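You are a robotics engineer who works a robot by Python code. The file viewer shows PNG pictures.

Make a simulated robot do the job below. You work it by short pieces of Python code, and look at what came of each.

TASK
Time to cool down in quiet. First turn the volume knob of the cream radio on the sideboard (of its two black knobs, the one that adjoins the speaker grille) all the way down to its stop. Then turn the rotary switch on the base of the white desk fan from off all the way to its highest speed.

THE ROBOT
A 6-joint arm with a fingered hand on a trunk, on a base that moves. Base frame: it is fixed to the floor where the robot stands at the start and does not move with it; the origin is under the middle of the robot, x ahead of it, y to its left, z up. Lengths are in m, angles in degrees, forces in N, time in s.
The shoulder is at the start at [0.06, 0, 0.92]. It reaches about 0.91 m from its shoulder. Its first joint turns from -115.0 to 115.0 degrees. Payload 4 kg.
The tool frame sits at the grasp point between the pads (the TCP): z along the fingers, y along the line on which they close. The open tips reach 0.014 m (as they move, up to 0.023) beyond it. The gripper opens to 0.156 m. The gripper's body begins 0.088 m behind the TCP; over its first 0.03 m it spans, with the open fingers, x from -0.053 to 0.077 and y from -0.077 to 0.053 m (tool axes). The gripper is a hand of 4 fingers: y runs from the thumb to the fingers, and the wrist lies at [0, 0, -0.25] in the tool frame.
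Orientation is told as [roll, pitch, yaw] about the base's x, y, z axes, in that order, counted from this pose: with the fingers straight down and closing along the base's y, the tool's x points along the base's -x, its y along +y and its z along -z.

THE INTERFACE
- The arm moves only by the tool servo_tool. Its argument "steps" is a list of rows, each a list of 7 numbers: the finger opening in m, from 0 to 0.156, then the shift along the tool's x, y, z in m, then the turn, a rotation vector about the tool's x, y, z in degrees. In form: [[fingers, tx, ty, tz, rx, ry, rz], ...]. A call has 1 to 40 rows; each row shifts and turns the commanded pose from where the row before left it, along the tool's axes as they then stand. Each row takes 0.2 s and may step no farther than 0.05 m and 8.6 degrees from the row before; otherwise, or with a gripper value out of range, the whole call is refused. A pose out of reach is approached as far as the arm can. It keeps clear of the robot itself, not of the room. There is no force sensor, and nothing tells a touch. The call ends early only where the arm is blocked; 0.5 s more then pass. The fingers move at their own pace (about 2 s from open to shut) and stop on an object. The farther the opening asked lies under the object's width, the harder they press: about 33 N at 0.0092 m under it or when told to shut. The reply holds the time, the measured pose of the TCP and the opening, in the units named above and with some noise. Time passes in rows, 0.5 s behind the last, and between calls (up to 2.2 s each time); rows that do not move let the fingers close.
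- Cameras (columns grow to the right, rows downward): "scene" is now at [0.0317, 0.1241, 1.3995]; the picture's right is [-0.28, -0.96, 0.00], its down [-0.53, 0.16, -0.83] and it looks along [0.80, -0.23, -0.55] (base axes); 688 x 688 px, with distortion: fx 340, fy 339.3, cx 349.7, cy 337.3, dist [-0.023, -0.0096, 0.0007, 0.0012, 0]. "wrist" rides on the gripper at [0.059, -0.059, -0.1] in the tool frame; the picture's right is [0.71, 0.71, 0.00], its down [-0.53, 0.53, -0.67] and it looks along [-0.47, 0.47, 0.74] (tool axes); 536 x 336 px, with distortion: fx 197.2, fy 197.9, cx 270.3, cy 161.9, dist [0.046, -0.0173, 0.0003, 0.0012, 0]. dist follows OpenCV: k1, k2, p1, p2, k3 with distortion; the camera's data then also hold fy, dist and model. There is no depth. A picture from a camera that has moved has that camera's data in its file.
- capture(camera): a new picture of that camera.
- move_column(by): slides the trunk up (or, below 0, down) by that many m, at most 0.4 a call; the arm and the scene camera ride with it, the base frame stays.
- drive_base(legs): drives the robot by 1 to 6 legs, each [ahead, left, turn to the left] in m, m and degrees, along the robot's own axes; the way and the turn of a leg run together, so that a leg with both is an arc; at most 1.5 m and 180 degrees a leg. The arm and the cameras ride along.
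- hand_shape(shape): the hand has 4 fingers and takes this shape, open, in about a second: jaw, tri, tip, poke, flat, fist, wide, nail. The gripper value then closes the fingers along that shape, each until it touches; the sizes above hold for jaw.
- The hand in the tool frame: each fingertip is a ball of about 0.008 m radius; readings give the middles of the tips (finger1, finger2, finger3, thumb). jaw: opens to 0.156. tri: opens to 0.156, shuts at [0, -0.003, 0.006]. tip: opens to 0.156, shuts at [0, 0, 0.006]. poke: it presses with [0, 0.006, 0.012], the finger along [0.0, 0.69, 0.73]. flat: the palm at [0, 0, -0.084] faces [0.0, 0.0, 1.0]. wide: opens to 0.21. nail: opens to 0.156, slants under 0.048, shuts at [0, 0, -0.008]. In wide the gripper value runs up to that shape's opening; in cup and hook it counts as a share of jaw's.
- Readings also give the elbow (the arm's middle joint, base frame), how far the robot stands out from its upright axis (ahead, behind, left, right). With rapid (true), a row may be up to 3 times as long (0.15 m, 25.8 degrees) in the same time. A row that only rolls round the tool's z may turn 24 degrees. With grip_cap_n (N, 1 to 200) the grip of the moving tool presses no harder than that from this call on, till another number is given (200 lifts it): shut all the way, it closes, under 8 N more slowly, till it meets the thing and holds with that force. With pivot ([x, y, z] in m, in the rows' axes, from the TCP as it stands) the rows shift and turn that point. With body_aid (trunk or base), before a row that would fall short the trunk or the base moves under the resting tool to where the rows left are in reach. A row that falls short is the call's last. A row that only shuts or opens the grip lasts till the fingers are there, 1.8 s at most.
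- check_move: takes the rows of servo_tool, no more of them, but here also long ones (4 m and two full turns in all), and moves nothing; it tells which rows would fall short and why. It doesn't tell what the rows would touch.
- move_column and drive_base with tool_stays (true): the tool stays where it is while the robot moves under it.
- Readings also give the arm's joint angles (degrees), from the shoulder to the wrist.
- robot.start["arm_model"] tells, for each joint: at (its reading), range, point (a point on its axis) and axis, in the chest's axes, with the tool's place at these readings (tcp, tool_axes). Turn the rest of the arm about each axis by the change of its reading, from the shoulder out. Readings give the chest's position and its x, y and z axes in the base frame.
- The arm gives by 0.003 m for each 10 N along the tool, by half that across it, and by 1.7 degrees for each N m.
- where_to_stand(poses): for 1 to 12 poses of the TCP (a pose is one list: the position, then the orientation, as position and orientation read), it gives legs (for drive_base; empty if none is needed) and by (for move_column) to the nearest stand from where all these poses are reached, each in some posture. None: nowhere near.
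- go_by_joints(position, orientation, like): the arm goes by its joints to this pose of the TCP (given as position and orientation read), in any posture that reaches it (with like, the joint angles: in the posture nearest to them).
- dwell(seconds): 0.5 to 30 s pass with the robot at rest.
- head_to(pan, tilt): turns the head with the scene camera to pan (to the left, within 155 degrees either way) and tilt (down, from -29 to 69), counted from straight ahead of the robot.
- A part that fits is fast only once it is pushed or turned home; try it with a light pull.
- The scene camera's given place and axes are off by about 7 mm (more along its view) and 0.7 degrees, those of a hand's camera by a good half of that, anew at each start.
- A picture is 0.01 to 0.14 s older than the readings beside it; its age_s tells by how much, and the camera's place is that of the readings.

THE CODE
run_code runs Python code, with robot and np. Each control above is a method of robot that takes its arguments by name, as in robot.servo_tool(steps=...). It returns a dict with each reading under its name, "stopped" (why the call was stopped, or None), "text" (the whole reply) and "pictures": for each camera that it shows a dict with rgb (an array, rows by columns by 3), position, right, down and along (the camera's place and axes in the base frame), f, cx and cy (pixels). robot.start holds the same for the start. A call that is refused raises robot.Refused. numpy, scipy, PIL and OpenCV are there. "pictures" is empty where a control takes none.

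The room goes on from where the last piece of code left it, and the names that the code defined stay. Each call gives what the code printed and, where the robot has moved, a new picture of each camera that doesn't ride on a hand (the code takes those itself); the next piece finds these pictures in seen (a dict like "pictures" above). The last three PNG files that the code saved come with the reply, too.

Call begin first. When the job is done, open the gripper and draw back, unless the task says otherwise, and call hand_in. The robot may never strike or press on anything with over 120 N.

Request:
begin()

```text
The code runs in /workdir/runs/start0.
time_s: 0.0
position: [0.3059, -0.2129, 1.0326]
orientation: [0.0, 0.0, 0.0]
width: 0.156
shape: jaw
fingertips: [[0.0866, 0.0, 0.0056], [-0.0006, 0.0862, 0.0059], [-0.0855, 0.0003, 0.0061], [-0.0002, -0.0859, 0.006]]
joint angles: [41.0, -10.8, 0.0, 98.4, 0.0, 92.4, -131.0]
elbow: [0.042, 0.018, 1.2308]
trunk travel left (down, up): [-0.475, 0.515]
robot x, y, heading: [0.001, 0.0025, 0.0]
stands out: [0.401, 0.322, 0.372, 0.372]
chest position: [0.0009, -0.0003, 0.9198]
chest axes: [[1.0, 0.0, 0.0], [0.0, 1.0, 0.0], [0.0, 0.0, 1.0]]
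head pan, tilt: [-16.4, 33.6]
at 0 s; pictures: scene
```

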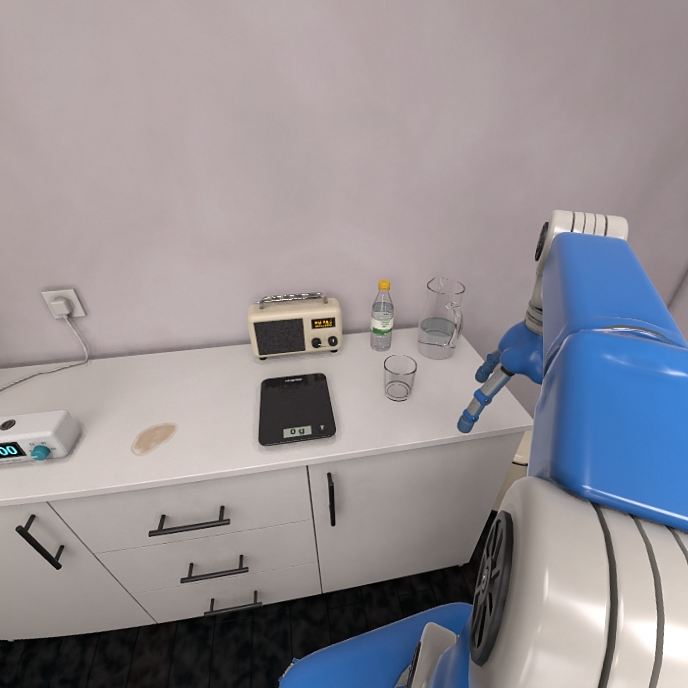

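```python
from PIL import Image
import json
print({k:v for k,v in robot.start.items() if k not in('pictures',)})
p0=robot.start['pictures']['scene']
print({k:v for k,v in p0.items() if k!='rgb'})
def save(p,name,crop=None,scale=1):
    im=Image.fromarray(p['rgb'])
    if crop: im=im.crop(crop)
    if scale!=1: im=im.resize((int(im.width*scale),int(im.height*scale)),Image.LANCZOS)
    im.save(name)
save(p0,'a.png',(230,260,370,380),6)
r=robot.head_to(pan=30,tilt=30)
print(r['text'])
p1=robot.capture(camera='scene')['pictures']['scene']
```

```text
{'stopped': None, 'text': 'time_s: 0.0\nposition: [0.3059, -0.2129, 1.0326]\norientation: [0.0, 0.0, 0.0]\nwidth: 0.156\nshape: jaw\nfingertips: [[0.0866, 0.0, 0.0056], [-0.0006, 0.0862, 0.0059], [-0.0855, 0.0003, 0.0061], [-0.0002, -0.0859, 0.006]]\njoint angles: [41.0, -10.8, 0.0, 98.4, 0.0, 92.4, -131.0]\nelbow: [0.042, 0.018, 1.2308]\ntrunk travel left (down, up): [-0.475, 0.515]\nrobot x, y, heading: [0.001, 0.0025, 0.0]\nstands out: [0.401, 0.322, 0.372, 0.372]\nchest position: [0.0009, -0.0003, 0.9198]\nchest axes: [[1.0, 0.0, 0.0], [0.0, 1.0, 0.0], [0.0, 0.0, 1.0]]\nhead pan, tilt: [-16.4, 33.6]', 'time_s': 0.0, 'position': [0.3059, -0.2129, 1.0326], 'orientation': [0.0, 0.0, 0.0], 'width': 0.156, 'shape': 'jaw', 'fingertips': [[0.0866, 0.0, 0.0056], [-0.0006, 0.0862, 0.0059], [-0.0855, 0.0003, 0.0061], [-0.0002, -0.0859, 0.006]], 'joint angles': [41.0, -10.8, 0.0, 98.4, 0.0, 92.4, -131.0], 'elbow': [0.042, 0.018, 1.2308], 'trunk travel left (down, up)': [-0.475, 0.515], 'robot x, y, heading': [0.001, 0.0025, 0.0], 'stands out': [0.401, 0.322, 0.372, 0.372], 'chest position': [0.0009, -0.0003, 0.9198], 'chest axes': [[1.0, 0.0, 0.0], [0.0, 1.0, 0.0], [0.0, 0.0, 1.0]], 'head pan, tilt': [-16.4, 33.6], 'arm_model': {'at':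 [40.98, -10.83, 0.0, 98.45, -0.01, 92.38, -130.97], 'range': [[-112.0, 112.0], [-18.0, 155.0], [0.0, 0.0], [2.0, 147.0], [-164.0, 164.0], [-115.0, 115.0], [-172.0, 172.0]], 'point': [[0.06, 0.0, -0.1], [0.06, 0.0, 0.0], [0.0468, 0.0114, 0.0914], [0.0431, 0.0147, 0.3115], [0.1264, -0.0577, 0.3527], [0.3058, -0.2135, 0.3625], [0.3058, -0.2135, 0.2925]], 'axis': [[0.0, 0.0, -1.0], [0.6557, 0.755, 0.0], [0.0, 0.0, 0.0], [0.6557, 0.755, 0.0], [0.7543, -0.6552, 0.0415], [0.6558, 0.755, -0.0001], [-0.0002, 0.0, -1.0]], 'slides': [False, False, False, False, False, False, False], 'tcp': [0.3058, -0.2135, 0.1122], 'tool_axes': [[-1.0, 0.0, 0.0002], [0.0, 1.0, 0.0], [-0.0002, 0.0, -1.0]]}}
{'position': array([0.0317, 0.1241, 1.3995]), 'right': array([-0.2818, -0.9595,  0.    ]), 'down': array([-0.5313,  0.1561, -0.8327]), 'along': array([ 0.7989, -0.2347, -0.5538]), 'f': 340.0, 'cx': 349.7, 'cy': 337.3, 'fy': 339.3, 'dist': array([-0.023 , -0.0096,  0.0007,  0.0012,  0.    ]), 'model': 'radial', 'age_s': 0.083}
time_s: 1.5
position: [0.3058, -0.2129, 1.0326]
orientation: [0.0, 0.0, 0.0]
width: 0.156
shape: jaw
fingertips: [[0.0866, 0.0, 0.0056], [-0.0006, 0.0862, 0.0059], [-0.0855, 0.0003, 0.0061], [-0.0002, -0.0859, 0.006]]
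joint angles: [41.0, -10.8, 0.0, 98.4, 0.0, 92.4, -131.0]
elbow: [0.042, 0.018, 1.2308]
trunk travel left (down, up): [-0.475, 0.515]
robot x, y, heading: [0.001, 0.0025, 0.0]
stands out: [0.401, 0.322, 0.372, 0.372]
chest position: [0.0009, -0.0003, 0.9198]
chest axes: [[1.0, 0.0, 0.0], [0.0, 1.0, 0.0], [0.0, 0.0, 1.0]]
head pan, tilt: [29.9, 29.9]
at 2 s; pictures: scene, a.png
```

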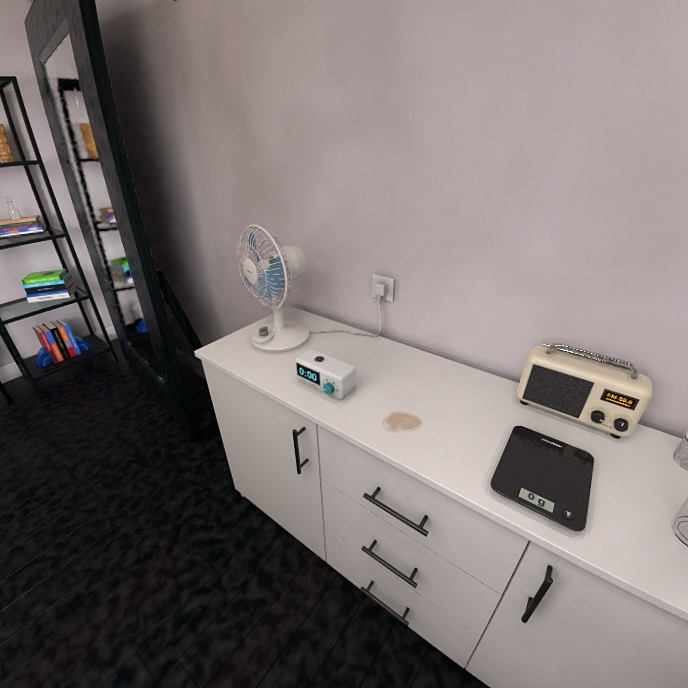

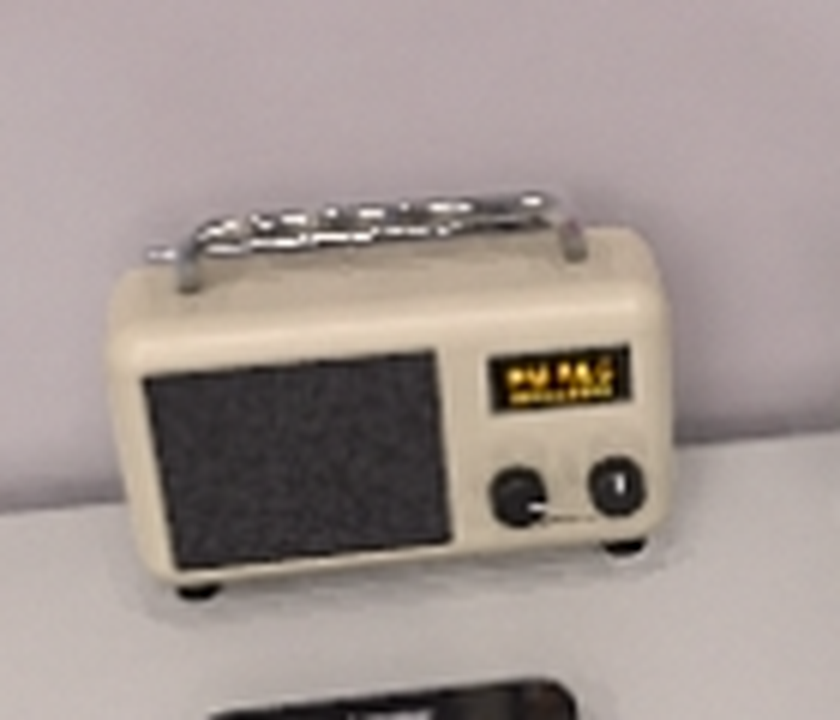

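```python
import cv2
from scipy.spatial.transform import Rotation as Rot
np.set_printoptions(precision=4,suppress=True)
def K(p): return np.array([[p['f'],0,p['cx']],[0,p.get('fy',p['f']),p['cy']],[0,0,1.]])
def RC(p): return np.array([p['right'],p['down'],p['along']]).T
def ray(p,uv):
    n=cv2.undistortPoints(np.array([[uv]],float),K(p),np.array(p['dist'],float))[0,0]
    d=RC(p)@np.array([n[0],n[1],1]); return np.array(p['position']),d/np.linalg.norm(d)
def proj(p,X):
    X=np.atleast_2d(np.array(X,float)); Xc=(X-np.array(p['position']))@RC(p)
    return cv2.projectPoints(Xc,np.zeros(3),np.zeros(3),K(p),np.array(p['dist'],float))[0][:,0]
def tri(obs):
    A=np.zeros((3,3));b=np.zeros(3)
    for p,uv in obs:
        o,d=ray(p,uv);M=np.eye(3)-np.outer(d,d);A+=M;b+=M@o
    X=np.linalg.solve(A,b)
    return X,[ (proj(p,X)[0]-np.array(uv)).round(1) for p,uv in obs]
def onz(p,uv,z):
    o,d=ray(p,uv);return o+d*(z-o[2])/d[2]
def onplane(p,uv,P,n):
    o,d=ray(p,uv);return o+d*((P-o)@n)/(d@n)
def cap(c='scene'): return robot.capture(camera=c)['pictures'][c]
print({k:v for k,v in p1.items() if k!='rgb'})
save(p1,'a.png',(220,210,380,410),5)
save(p1,'b.png',(500,330,670,450),6)
robot.head_to(pan=0,tilt=33)
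p2=cap()
save(p2,'c.png')
```

```text
{'position': array([0.0245, 0.1997, 1.4058]), 'right': array([ 0.4992, -0.8665,  0.    ]), 'down': array([-0.4324, -0.2491, -0.8666]), 'along': array([ 0.7509,  0.4326, -0.499 ]), 'f': 340.0, 'cx': 349.7, 'cy': 337.3, 'fy': 339.3, 'dist': array([-0.023 , -0.0096,  0.0007,  0.0012,  0.    ]), 'model': 'radial', 'age_s': 0.095}
at 3 s; pictures: scene, a.png, b.png, c.png
```

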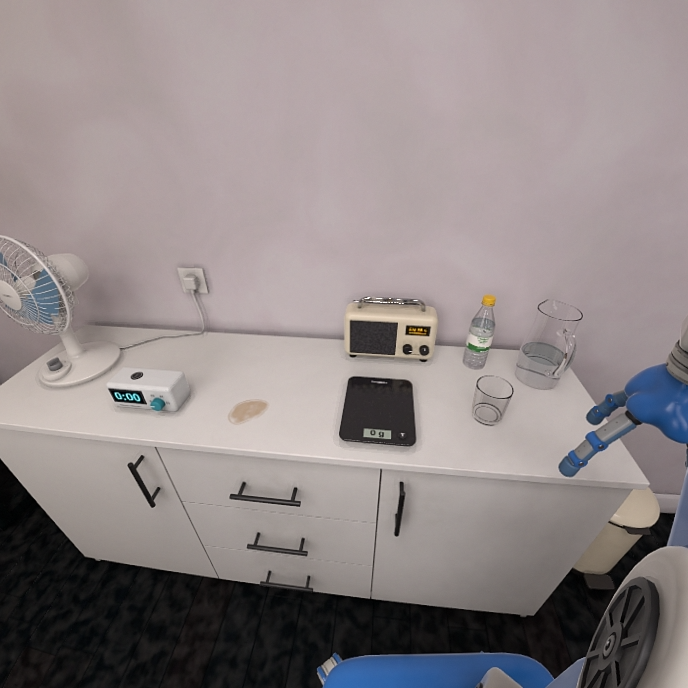

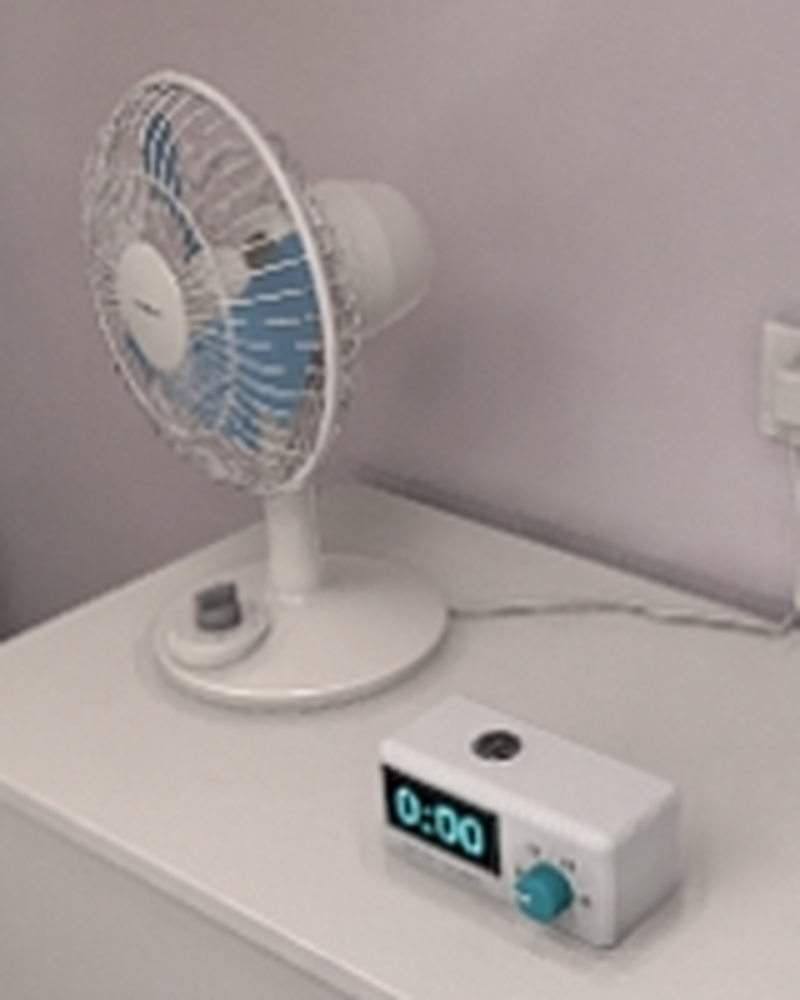

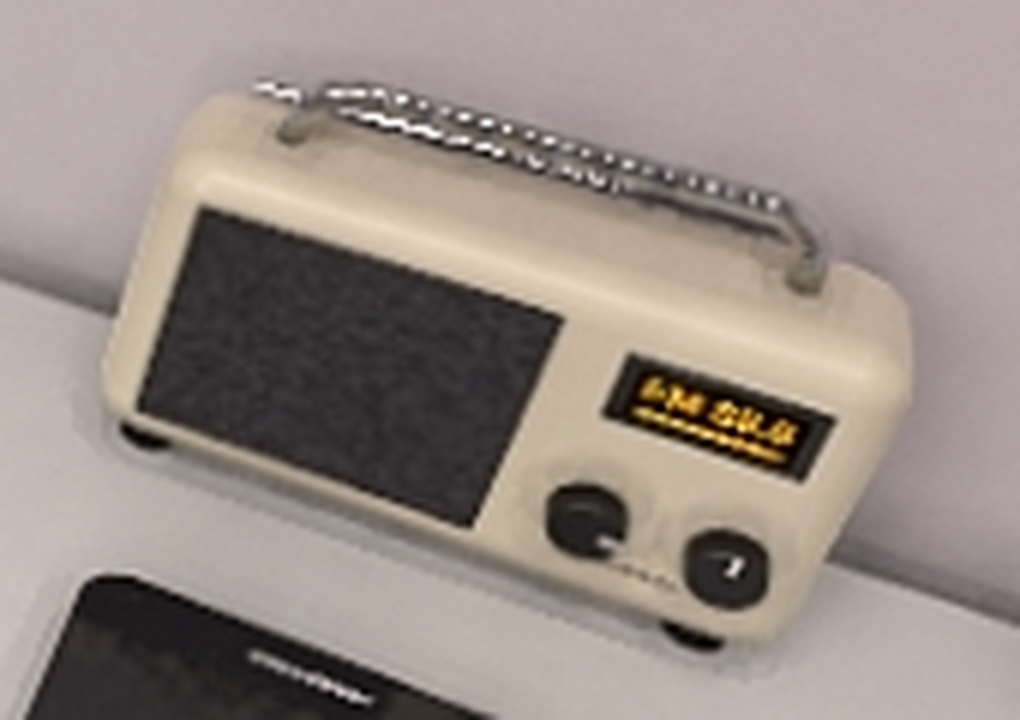

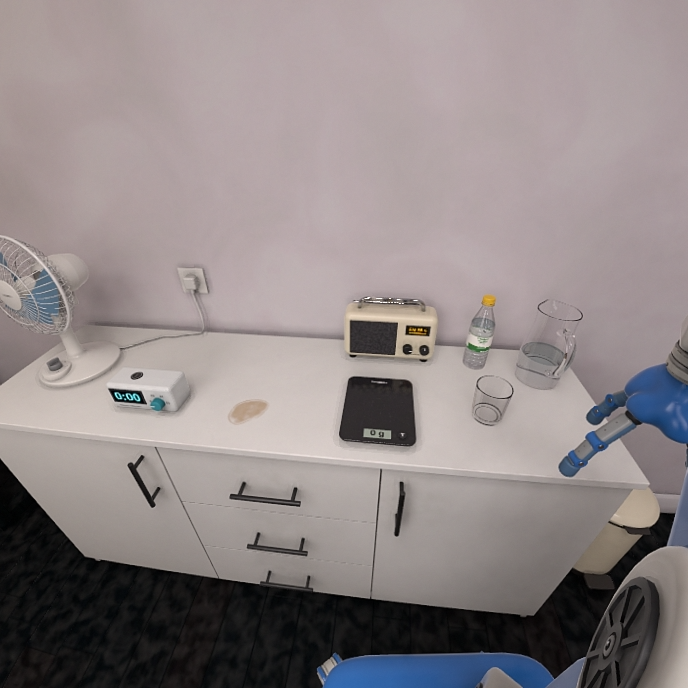

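```python
print(p2['position'])
for uv in [(527,616),(97,561),(372,599)]: print(onz(p2,uv,0))
print('knob',tri([(p0,(230+518/6-.5,260+497/6-.5)),(p1,(500+585/6-.5,330+522/6-.5)),(p2,(407,349))]))
print('corner',tri([(p0,(533,424)),(p2,(648,483))]))
print('door',tri([(p0,(307,466)),(p1,(529,541)),(p2,(381,470))]))
w=cap('wrist');save(w,'a.png',scale=2)
```

```text
[0.036  0.1511 1.4007]
[ 0.4609 -0.4474  0.    ]
[0.6211 1.1208 0.    ]
[0.518  0.0752 0.    ]
knob (array([ 0.8136, -0.0067,  0.859 ]), [array([0.1, 0. ]), array([0. , 0.2]), array([-0.1, -0.2])])
corner (array([ 0.3575, -0.3329,  0.9096]), [array([-0.1, -0.5]), array([0.1, 0.5])])
door (array([0.4962, 0.0844, 0.7608]), [array([-0.1, -0.3]), array([-0.1,  0.8]), array([-0.1, -0.4])])
at 3 s; pictures: a.png
```

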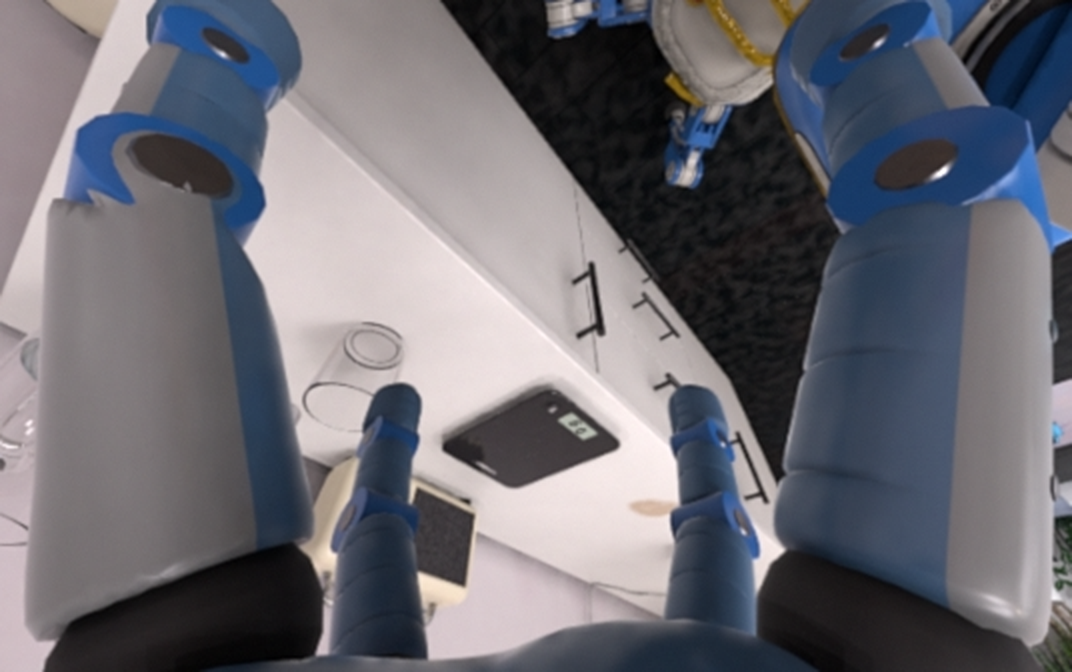

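```python
r=robot.move_column(by=0.25);print(r['text'])
robot.head_to(pan=10,tilt=42)
p3=cap()
save(p3,'a.png',scale=1.6)
```

```text
time_s: 6.4
position: [0.3065, -0.2136, 1.2822]
orientation: [0.0, 0.0, 0.0]
width: 0.156
shape: jaw
fingertips: [[0.0866, 0.0, 0.0056], [-0.0006, 0.0862, 0.0059], [-0.0855, 0.0003, 0.0061], [-0.0002, -0.0859, 0.006]]
joint angles: [41.0, -10.7, 0.0, 98.1, 0.0, 92.7, -131.0]
elbow: [0.0447, 0.0119, 1.4811]
trunk travel left (down, up): [-0.725, 0.265]
robot x, y, heading: [0.001, 0.0025, 0.0]
stands out: [0.401, 0.322, 0.372, 0.372]
chest position: [0.001, 0.0002, 1.1681]
chest axes: [[1.0, 0.0, -0.0001], [0.0, 1.0, 0.0], [0.0001, 0.0, 1.0]]
head pan, tilt: [0.1, 32.9]
at 8 s; pictures: scene, a.png
```

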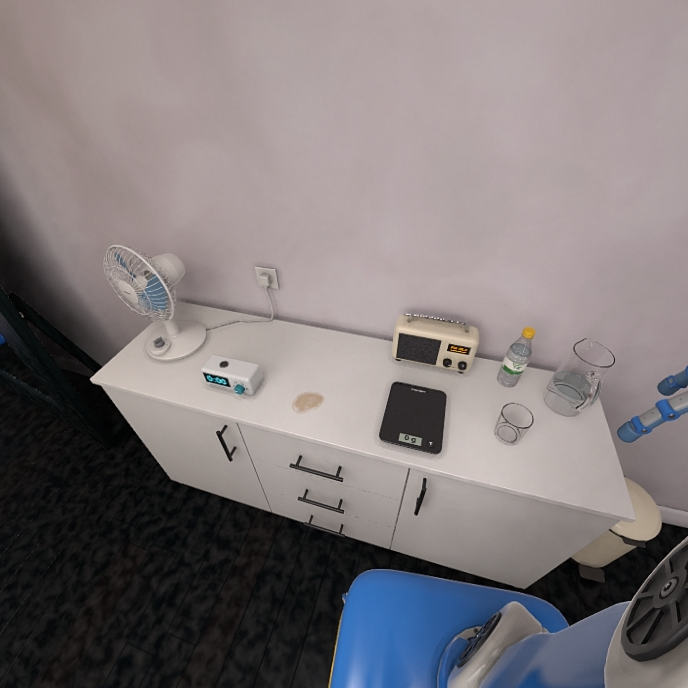

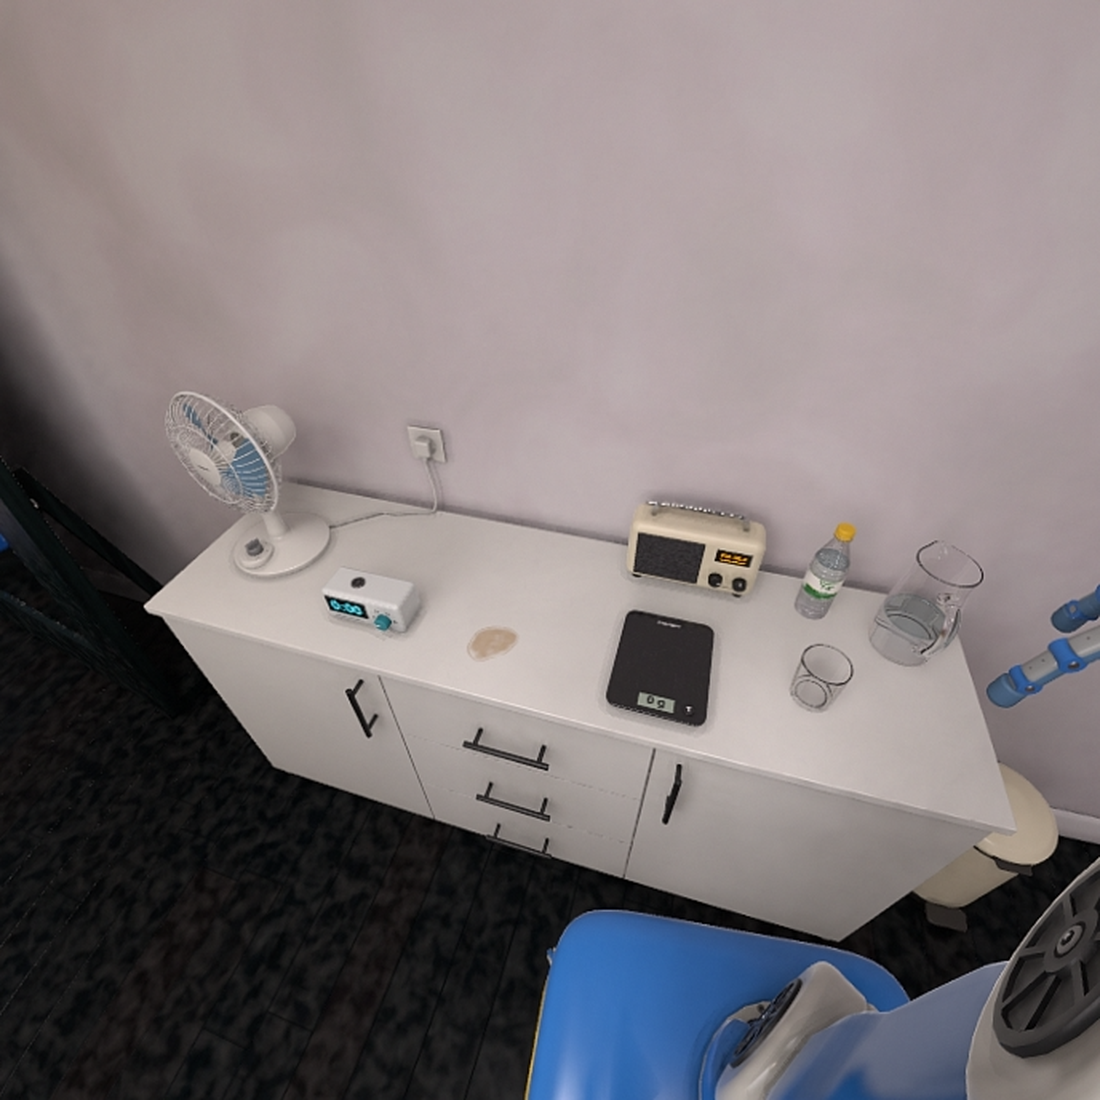

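```python
save(p3,'a.png',(380,300,490,390),9)
save(p2,'b.png',(335,285,445,375),9)
print('knob',tri([(p0,(230+518/6-.5,260+497/6-.5)),(p1,(500+585/6-.5,330+522/6-.5)),(p2,(407,349)),(p3,(447,362.5))]))
print('corner R',tri([(p2,(648,484)),(p3,(635,518))]))
print('corner L',tri([(p1,(194,352)),(p3,(90,379))]))
print('door',tri([(p0,(307,466)),(p1,(529,541)),(p2,(381,470)),(p3,(409,468))]))
print('fan sw',tri([(p1,(263.2,330)),(p2,(54,362)),(p3,(158.5,341))]))
print('timer btn',tri([(p1,(319,358.5)),(p2,(136.5,375.5)),(p3,(223.5,363.5))]))
```

```text
knob (array([ 0.8162, -0.0074,  0.8572]), [array([0.2, 0. ]), array([0.1, 0.2]), array([-0.1, -0.2]), array([-0.2, -0. ])])
corner R (array([ 0.4389, -0.4551,  0.7844]), [array([-0.2, -0.2]), array([0.1, 0.2])])
corner L (array([0.6053, 1.1511, 0.7844]), [array([-0.1,  0. ]), array([ 0.2, -0. ])])
door (array([0.4881, 0.0859, 0.7718]), [array([-0.4, -0.1]), array([0.2, 0.9]), array([-0.2, -0.3]), array([ 0.3, -0.1])])
fan sw (array([0.7534, 0.9583, 0.8541]), [array([ 0. , -0.3]), array([-0.1,  0.5]), array([ 0.2, -0. ])])
timer btn (array([0.674 , 0.6744, 0.876 ]), [array([-0.2,  0.1]), array([-0. , -0.1]), array([ 0.2, -0. ])])
at 8 s; pictures: a.png, b.png
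```

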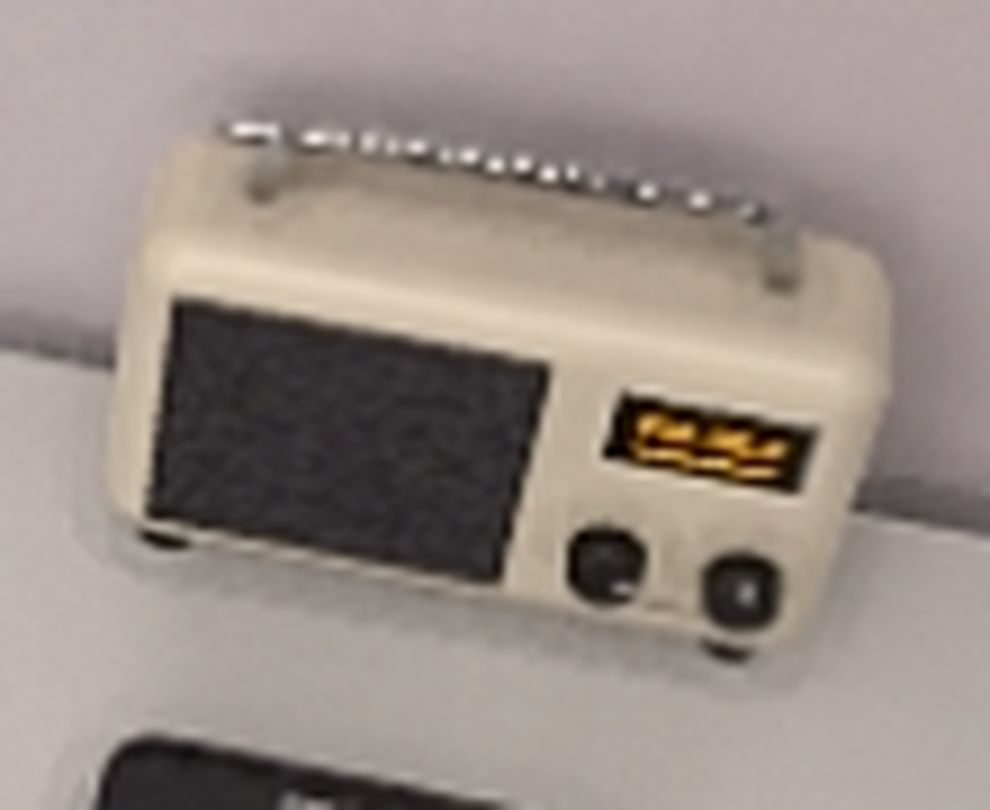

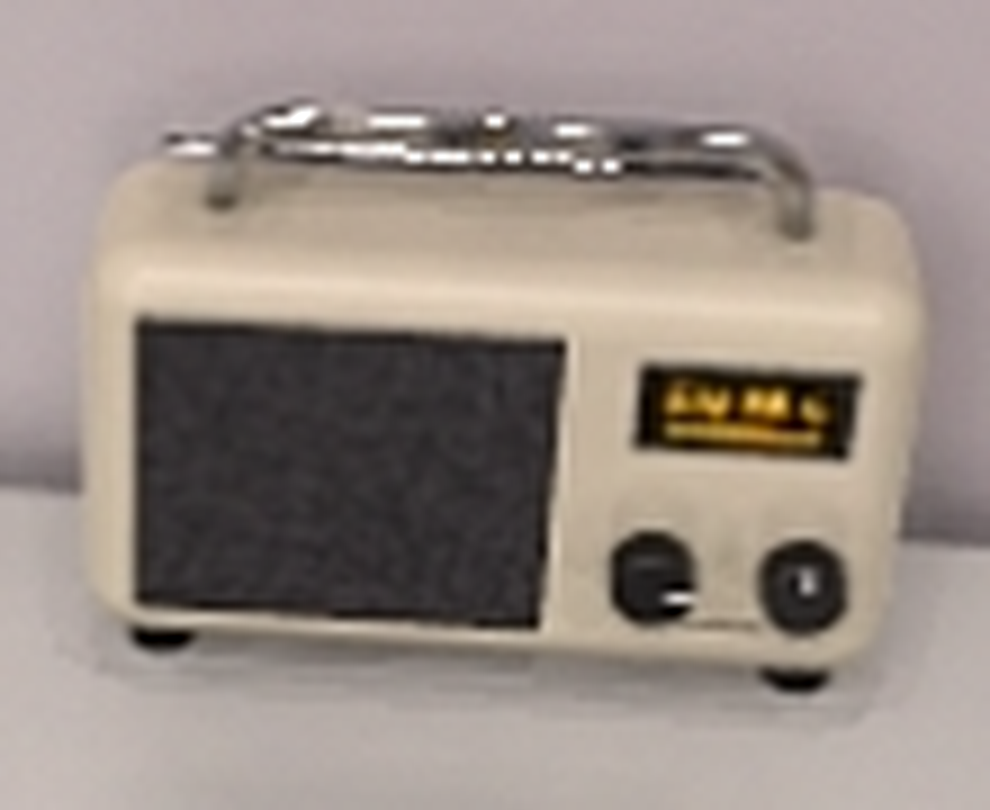

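```python
def c0(x,y): return (p0,(230+x/6-.5,260+y/6-.5))
def c1(x,y): return (p1,(500+x/6-.5,330+y/6-.5))
def c2(x,y): return (p2,(335+x/9-.5,285+y/9-.5))
def c3(x,y): return (p3,(380+x/9-.5,300+y/9-.5))
P={}
for n,o in dict(gTL=[c0(141,378),c1(200,205),c2(136,316),c3(174,296)],
 gTR=[c0(436,349),c1(565,318),c2(568,342),c3(551,365)],
 gBR=[c0(454,543),c1(472,530),c2(538,630),c3(502,586)],
 gBL=[c0(175,572),c1(135,410),c2(135,604),c3(144,518)],
 dTR=[c0(632,342),c1(838,417),c2(862,375),c3(820,427)],
 dBL=[c0(492,414),c1(601,416),c2(635,448),c3(602,458)],
 k1=[c0(518,497),c1(586,520),c2(652,579),c3(606,566)],
 k2=[c0(617,486),c1(726,569),c2(803,586),c3(741,592)],
 fL=[c0(197,594),c1(145,440),c2(165,642),c3(165,543)],
 fR=[c0(625,549),c1(695,640),c2(797,683),c3(728,654)]).items():
    P[n],e=tri(o);print(n,P[n],np.abs(e).max())
print('stain',tri([(p0,(154,438)),(p1,(402.5,421.5)),(p2,(248,411)),(p3,(308,402))]))
print('scale0',tri([(p0,(297,432)),(p1,(536,501)),(p2,(377,434)),(p3,(410,439))]))
print('cap',tri([(p0,(384,283)),(p2,(489,298)),(p3,(528.5,331))]))
print('glass',tri([(p0,(400,365)),(p2,(494,387)),(p3,(517,415))]))
print('jug',tri([(p0,(446,286)),(p2,(560,311)),(p3,(594,353))]))
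```

```text
gTL [0.8461 0.153  0.9338] 0.3
gTR [0.8318 0.0235 0.9342] 0.4
gBR [0.8284 0.0238 0.829 ] 0.3
gBL [0.8375 0.1533 0.8322] 0.2
dTR [ 0.8226 -0.0652  0.9284] 0.3
dBL [0.8258 0.0009 0.8997] 0.2
k1 [ 0.8154 -0.0071  0.8583] 0.3
k2 [ 0.81   -0.0531  0.8591] 0.2
fL [0.8476 0.1447 0.8104] 0.5
fR [ 0.8272 -0.0603  0.8094] 0.4
stain (array([0.627 , 0.3984, 0.8062]), [array([ 0.3, -0.7]), array([-0.6,  0.6]), array([-0. , -0.4]), array([0.1, 0.2])])
scale0 (array([0.5475, 0.092 , 0.8154]), [array([ 0.5, -0.2]), array([-0.5, -0.4]), array([0., 0.]), array([-0.1,  0.3])])
cap (array([ 0.8272, -0.207 ,  1.0095]), [array([-0.1, -0.3]), array([-0.2,  0.3]), array([0.3, 0.1])])
glass (array([ 0.6247, -0.178 ,  0.8836]), [array([-0. , -0.2]), array([0.1, 0.2]), array([-0.1, -0. ])])
jug (array([ 0.7707, -0.3662,  1.0039]), [array([-0. ,  0.2]), array([-0. , -0.2]), array([0.1, 0.1])])
at 8 s; pictures: none, as the robot has not moved
```

```python
robot.head_to(pan=-50,tilt=38)
ims=[]
def still(w,n=1,**k): return robot.servo_tool(steps=[[w,0,0,0,0,0,0]]*n,**k)
for sh in ['tri','tip','jaw']:
    r=robot.hand_shape(shape=sh);print(sh,r['width'],r['fingertips'])
    for w in (0.06,0.03):
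        r=still(w,2);print(w,r['width'],r['fingertips'])
    p=cap();ims.append(p['rgb'][230:530,200:500]); 
    save(cap('wrist'),f'w_{sh}.png')
Image.fromarray(np.hstack(ims)).resize((1800,600),Image.LANCZOS).save('a.png')
```

```text
tri 0.156 [[0.0866, 0.0, 0.0056], [-0.0006, 0.0862, 0.0059], [-0.0855, 0.0003, 0.0061], [-0.0002, -0.0859, 0.006]]
0.06 0.0592 [[0.033, 0.0, 0.0046], [-0.0007, 0.0333, 0.0052], [-0.0326, -0.0005, 0.0048], [0.0005, -0.0378, 0.006]]
0.03 0.0294 [[0.0212, 0.0002, 0.0056], [-0.0001, 0.0227, 0.0063], [-0.0221, -0.0005, 0.0059], [-0.0004, -0.0228, 0.0056]]
tip 0.155 [[0.1053, 0.0, -0.0036], [-0.0007, 0.0851, 0.0073], [-0.1048, 0.0004, -0.0039], [-0.0002, -0.0861, 0.0068]]
0.06 0.0584 [[0.1143, 0.0005, -0.0098], [0.0008, 0.0367, 0.0054], [-0.1139, 0.0, -0.0102], [0.0003, -0.0376, 0.0073]]
0.03 0.029 [[0.1131, 0.001, -0.0107], [0.0001, 0.0217, 0.0052], [-0.1123, -0.0003, -0.0096], [0.0001, -0.0225, 0.006]]
jaw 0.1551 [[0.0871, 0.0004, 0.0062], [0.0001, 0.0857, 0.0061], [-0.0873, -0.0009, 0.0065], [0.0003, -0.0852, 0.0071]]
0.06 0.0597 [[0.0373, -0.0003, 0.0059], [-0.0003, 0.0371, 0.0062], [-0.0373, 0.0003, 0.006], [-0.0003, -0.0382, 0.0059]]
0.03 0.03 [[0.0228, 0.0002, 0.006], [0.0007, 0.0229, 0.0071], [-0.0229, -0.0005, 0.0056], [0.0, -0.023, 0.0055]]
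at 24 s; pictures: scene, w_tip.png, w_jaw.png, a.png
```

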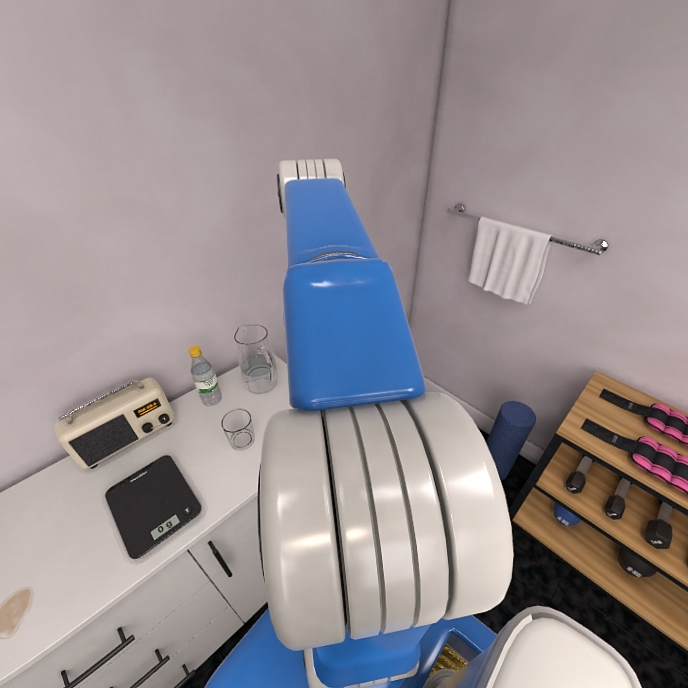

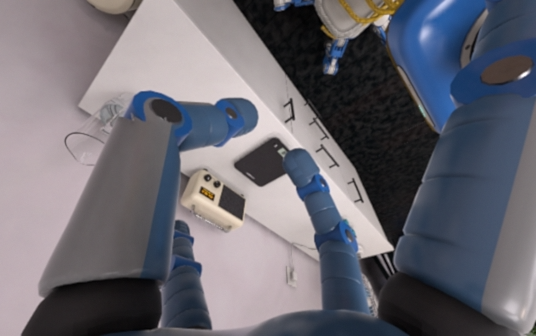

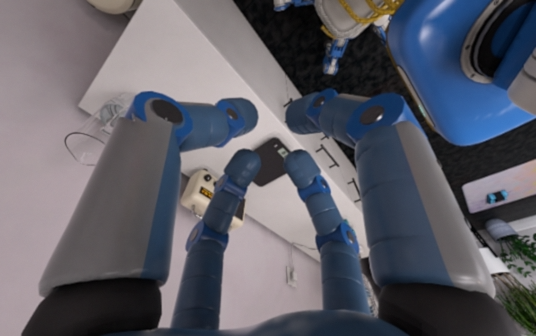

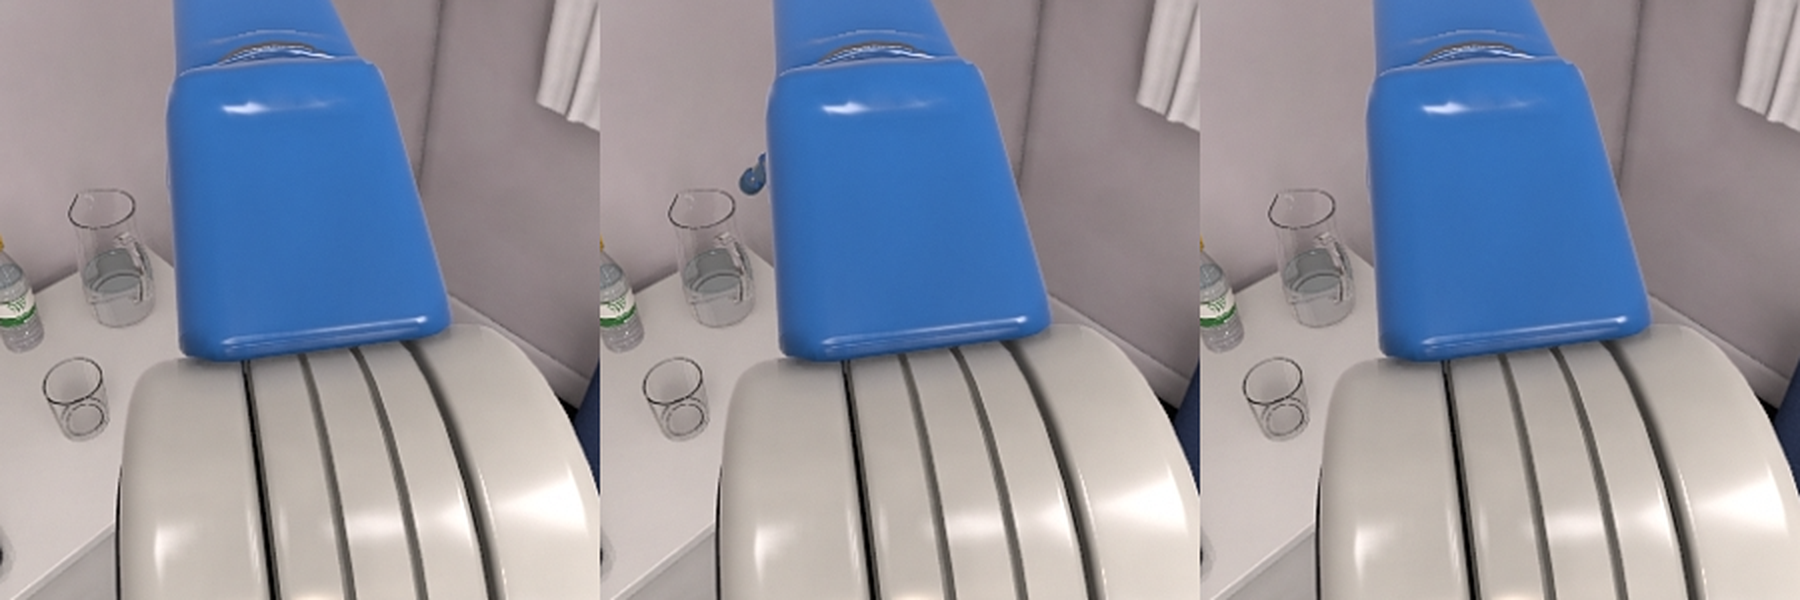

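```python
from scipy.optimize import least_squares
AM=robot.start['arm_model']
R0=np.diag([-1.,1,-1])
def o2R(o): return Rot.from_euler('xyz',o,degrees=True).as_matrix()@R0
def R2o(R): return Rot.from_matrix(R@R0).as_euler('xyz',degrees=True)
def fk(q,chest=None,pts=False):
    R=np.eye(3);t=np.zeros(3);js=[]
    for i in range(7):
        a=np.array(AM['axis'][i]);p=np.array(AM['point'][i]);js.append(R@p+t)
        if i==2: continue
        Ri=Rot.from_rotvec(a/np.linalg.norm(a)*np.radians(q[i]-AM['at'][i])).as_matrix()
        t=t+R@(p-Ri@p);R=R@Ri
    pos=R@np.array(AM['tcp'])+t;Rt=R@np.array(AM['tool_axes']).T
    if chest is not None:
        c,A=chest;pos=c+A@pos;Rt=A@Rt;js=[c+A@j for j in js]
    return (pos,Rt,np.array(js)) if pts else (pos,Rt)
def chest(r): return np.array(r['chest position']),np.array(r['chest axes']).T
def ik(pos,R,ch,q0):
    idx=[0,1,3,4,5,6]
    def f(x):
        q=np.zeros(7);q[idx]=x;p,Rt=fk(q,ch)
        return np.r_[(p-pos)*10,Rot.from_matrix(Rt@R.T).as_rotvec()]
    s=least_squares(f,np.array(q0,float)[idx]);q=np.zeros(7);q[idx]=s.x
    return q.round(1),round(float(np.linalg.norm(s.fun)),4)
def state(): return robot.dwell(seconds=0.5)
def pose(r): return np.array(r['position']),o2R(r['orientation'])
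def frame(z,up,roll=0):
    # tool z along z, wrist camera (+x,-y) toward up; then roll about z
    z=np.array(z,float);z/=np.linalg.norm(z);u=np.array(up,float);u-=z*(u@z);u/=np.linalg.norm(u)
    v=np.cross(z,u)
    x=(u+v)/np.sqrt(2);y=np.cross(z,x)
    return np.array([x,y,z]).T@Rot.from_euler('z',roll,degrees=True).as_matrix()
def rows_path(start,goals,w,ds=0.02,da=5):
    p,R=start;rows=[]
    for (pg,Rg) in goals:
        rv=Rot.from_matrix(R.T@Rg).as_rotvec()
        n=int(max(1,np.ceil(np.linalg.norm(pg-p)/ds-1e-6),np.ceil(np.degrees(np.linalg.norm(rv))/da-1e-6)))
        dp=(pg-p)/n;dR=Rot.from_rotvec(rv/n).as_matrix()
        for i in range(n):
            rows.append([float(w)]+[float(a) for a in R.T@dp]+[float(a) for a in np.degrees(rv/n)]);R=R@dR
        p=np.array(pg,float)
    return rows
def brief(r): print({k:r[k] for k in ('time_s','stopped','position','orientation','width','joint angles')})
r=state();print(fk(r['joint angles'],chest(r)),r['position'])
n_=np.array([np.cos(np.radians(5.5)),-np.sin(np.radians(5.5)),0]);ez=np.array([0,0,1.])
def tiltz(t): return n_*np.cos(np.radians(t))-ez*np.sin(np.radians(t))
K1=P['k1'].copy()
for zc in (0.92,1.05,1.168,1.3):
  ch=(np.array([0,0,zc]),np.eye(3))
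  for d in (0,0.15):
    R=frame(tiltz(20),ez)
    print(zc,d,[ik(K1-d*tiltz(20),R,ch,q0) for q0 in ([0,30,0,100,0,-20,-45],[0,30,0,100,0,-20,135])])
print(R,R2o(R))
```

```text
(array([ 0.3069, -0.2136,  1.2829]), array([[-1.    , -0.0002, -0.0001],
       [-0.0002,  1.    ,  0.0001],
       [ 0.0001,  0.0001, -1.    ]])) [0.3056, -0.2143, 1.283]
0.92 0 [(array([  -1.7,   39.7,    0. ,   89.2,   20.2,  -19.9, -241.6]), 0.0), (array([ -1.7,  39.7,   0. ,  89.2,  20.2, -19.9, 118.4]), 0.0)]
0.92 0.15 [(array([  -4.3,   13.2,    0. ,  121.1,   21.7,  -25.7, -241.4]), 0.0), (array([ -4.3,  13.2,   0. , 121.1,  21.7, -25.7, 118.6]), 0.0)]
1.05 0 [(array([  -1.7,   55.4,    0. ,   86.3,   12.7,  -32.2, -233.4]), 0.0), (array([ -1.7,  55.4,   0. ,  86.3,  12.7, -32.2, 126.6]), 0.0)]
1.05 0.15 [(array([  -4.3,   32.1,    0. ,  121.9,   13.3,  -44.4, -231.1]), 0.0), (array([ -4.3,  32.1,   0. , 121.9,  13.3, -44.4, 128.9]), 0.0)]
1.168 0 [(array([  -1.7,   73.1,    0. ,   75.3,   10.8,  -38.8, -231. ]), 0.0), (array([ -1.7,  73.1,   0. ,  75.3,  10.8, -38.8, 129. ]), 0.0)]
1.168 0.15 [(array([  -4.3,   52.5,    0. ,  114.6,   11. ,  -57.3, -227.6]), 0.0), (array([ -4.3,  52.5,   0. , 114.6,  11. , -57.3, 132.4]), 0.0)]
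1.3 0 [(array([  -1.7,   98.5,    0. ,   48.8,   11.1,  -37.6, -231.4]), 0.0), (array([ -1.7,  98.5,   0. ,  48.8,  11.1, -37.6, 128.6]), 0.0)]
1.3 0.15 [(array([  -4.3,   76. ,    0. ,   98.1,   10.3,  -64.2, -226.1]), 0.0), (array([ -4.3,  76. ,   0. ,  98.1,  10.3, -64.2, 133.9]), 0.0)]
[[ 0.173  -0.3085  0.9354]
 [-0.727  -0.6807 -0.0901]
 [ 0.6645 -0.6645 -0.342 ]] [-62.7637  41.6411 103.3817]
at 24 s; pictures: scene
```

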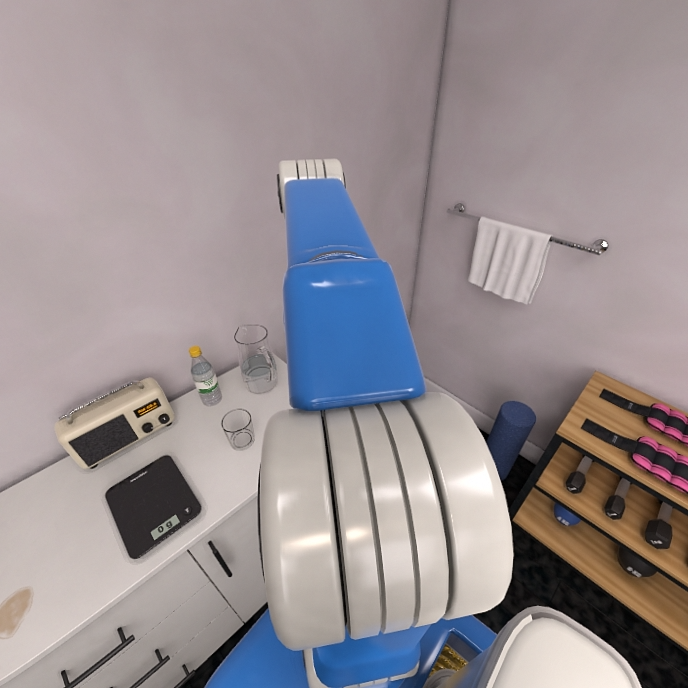

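```python
robot.head_to(pan=-5,tilt=45)
R=frame(tiltz(20),ez);pg=np.array([0.62,0.0,1.18])
q,e=ik(pg,R,chest(r),[0,20,0,110,0,-20,130]);print(q,e)
r=robot.go_by_joints(position=pg.tolist(),orientation=R2o(R).tolist(),like=q.tolist());print(r['text'])
save(cap('wrist'),'a.png',scale=2)
```

```text
[ -3.9   1.5   0.  131.4  22.  -24.3 118.1] 0.0
time_s: 31.6
position: [0.6192, 0.0004, 1.1811]
orientation: [-62.8, 41.6, 103.4]
width: 0.0297
shape: jaw
fingertips: [[0.0228, 0.0002, 0.006], [0.0007, 0.0229, 0.0071], [-0.0229, -0.0005, 0.0056], [0.0, -0.023, 0.0055]]
joint angles: [-4.0, 1.6, 0.0, 131.2, 22.3, -24.2, 117.8]
elbow: [0.1079, 0.0043, 1.4768]
trunk travel left (down, up): [-0.725, 0.265]
robot x, y, heading: [0.001, 0.0025, 0.0]
stands out: [0.645, 0.322, 0.372, 0.372]
chest position: [0.0007, 0.0001, 1.1681]
chest axes: [[1.0, 0.0, 0.0002], [0.0, 1.0, 0.0001], [-0.0002, -0.0001, 1.0]]
head pan, tilt: [-5.0, 45.0]
at 32 s; pictures: scene, a.png
```

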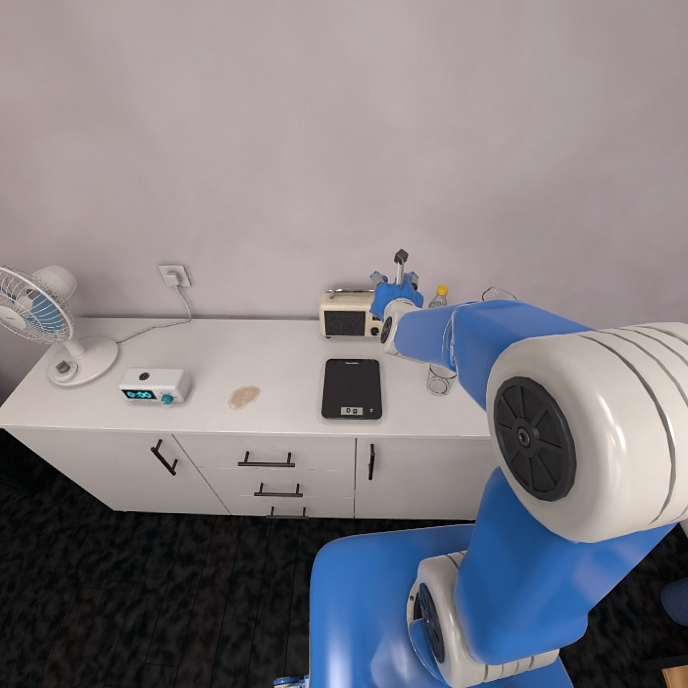

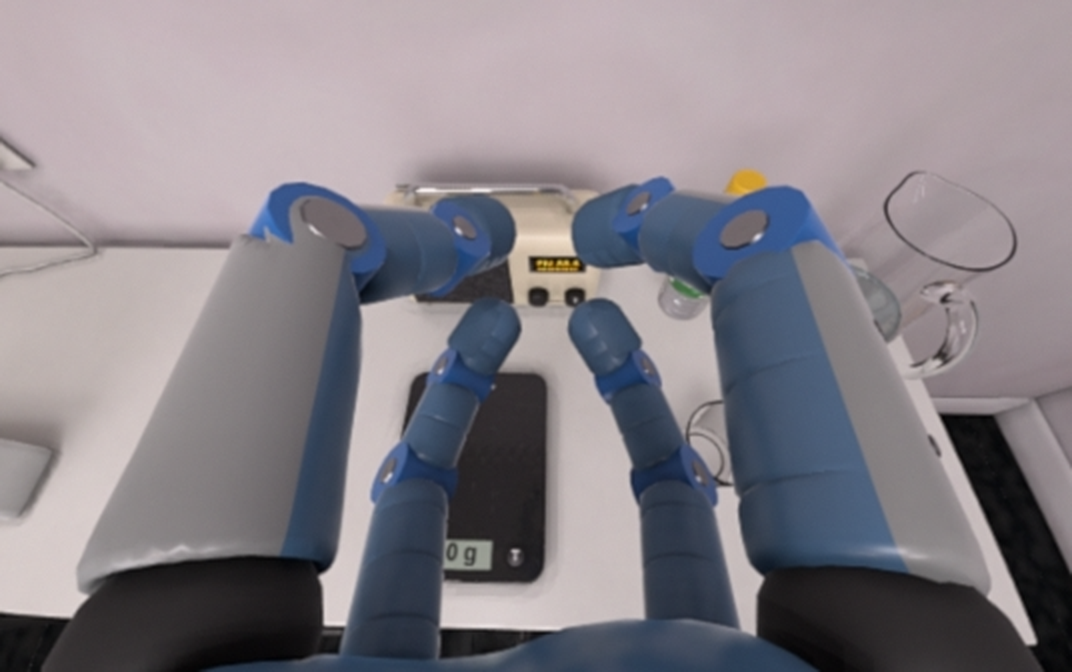

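```python
CMD=[pg.copy(),R.copy()];W=0.03
def go(goals,w=None,ds=0.02,da=5,check=True,**k):
    global CMD,W,r
    if w is not None: W=w
    if isinstance(goals,tuple): goals=[goals]
    rows=rows_path(CMD,goals,W,ds,da)
    for i in range(0,len(rows),40):
        r=robot.servo_tool(steps=rows[i:i+40],**k)
        if r['stopped']: print('STOPPED',r['text']);CMD=list(pose(r));return r
    CMD=[np.array(goals[-1][0],float),goals[-1][1].copy()]
    p,Rm=pose(r)
    if check: print('t',r['time_s'],'pos',p,'err mm',((p-CMD[0])*1000).round(1),'rot',np.degrees(Rot.from_matrix(CMD[1].T@Rm).as_rotvec()).round(1),'w',r['width'],r['joint angles'])
    return r
R20=frame(tiltz(20),ez)
go((K1-0.10*tiltz(20)+0.03*ez,R20),w=0.08)
wa=cap('wrist');save(wa,'a.png',scale=2)
go((K1-0.06*tiltz(20)+0.03*ez,R20))
wb=cap('wrist');save(wb,'b.png',scale=2)
```

```text
t 35.0 pos [0.722  0.0019 0.9222] err mm [ 0.1 -0.  -0.3] rot [ 0. -0.  0.] w 0.0789 [-3.3, 53.6, 0.0, 105.8, 10.9, -49.8, 131.0]
t 35.8 pos [ 0.7601 -0.001   0.9069] err mm [ 0.8  0.7 -1.9] rot [ 0. -0.  0.] w 0.0789 [-2.6, 59.3, 0.0, 95.7, 10.7, -45.4, 130.3]
at 36 s; pictures: scene, a.png, b.png
```

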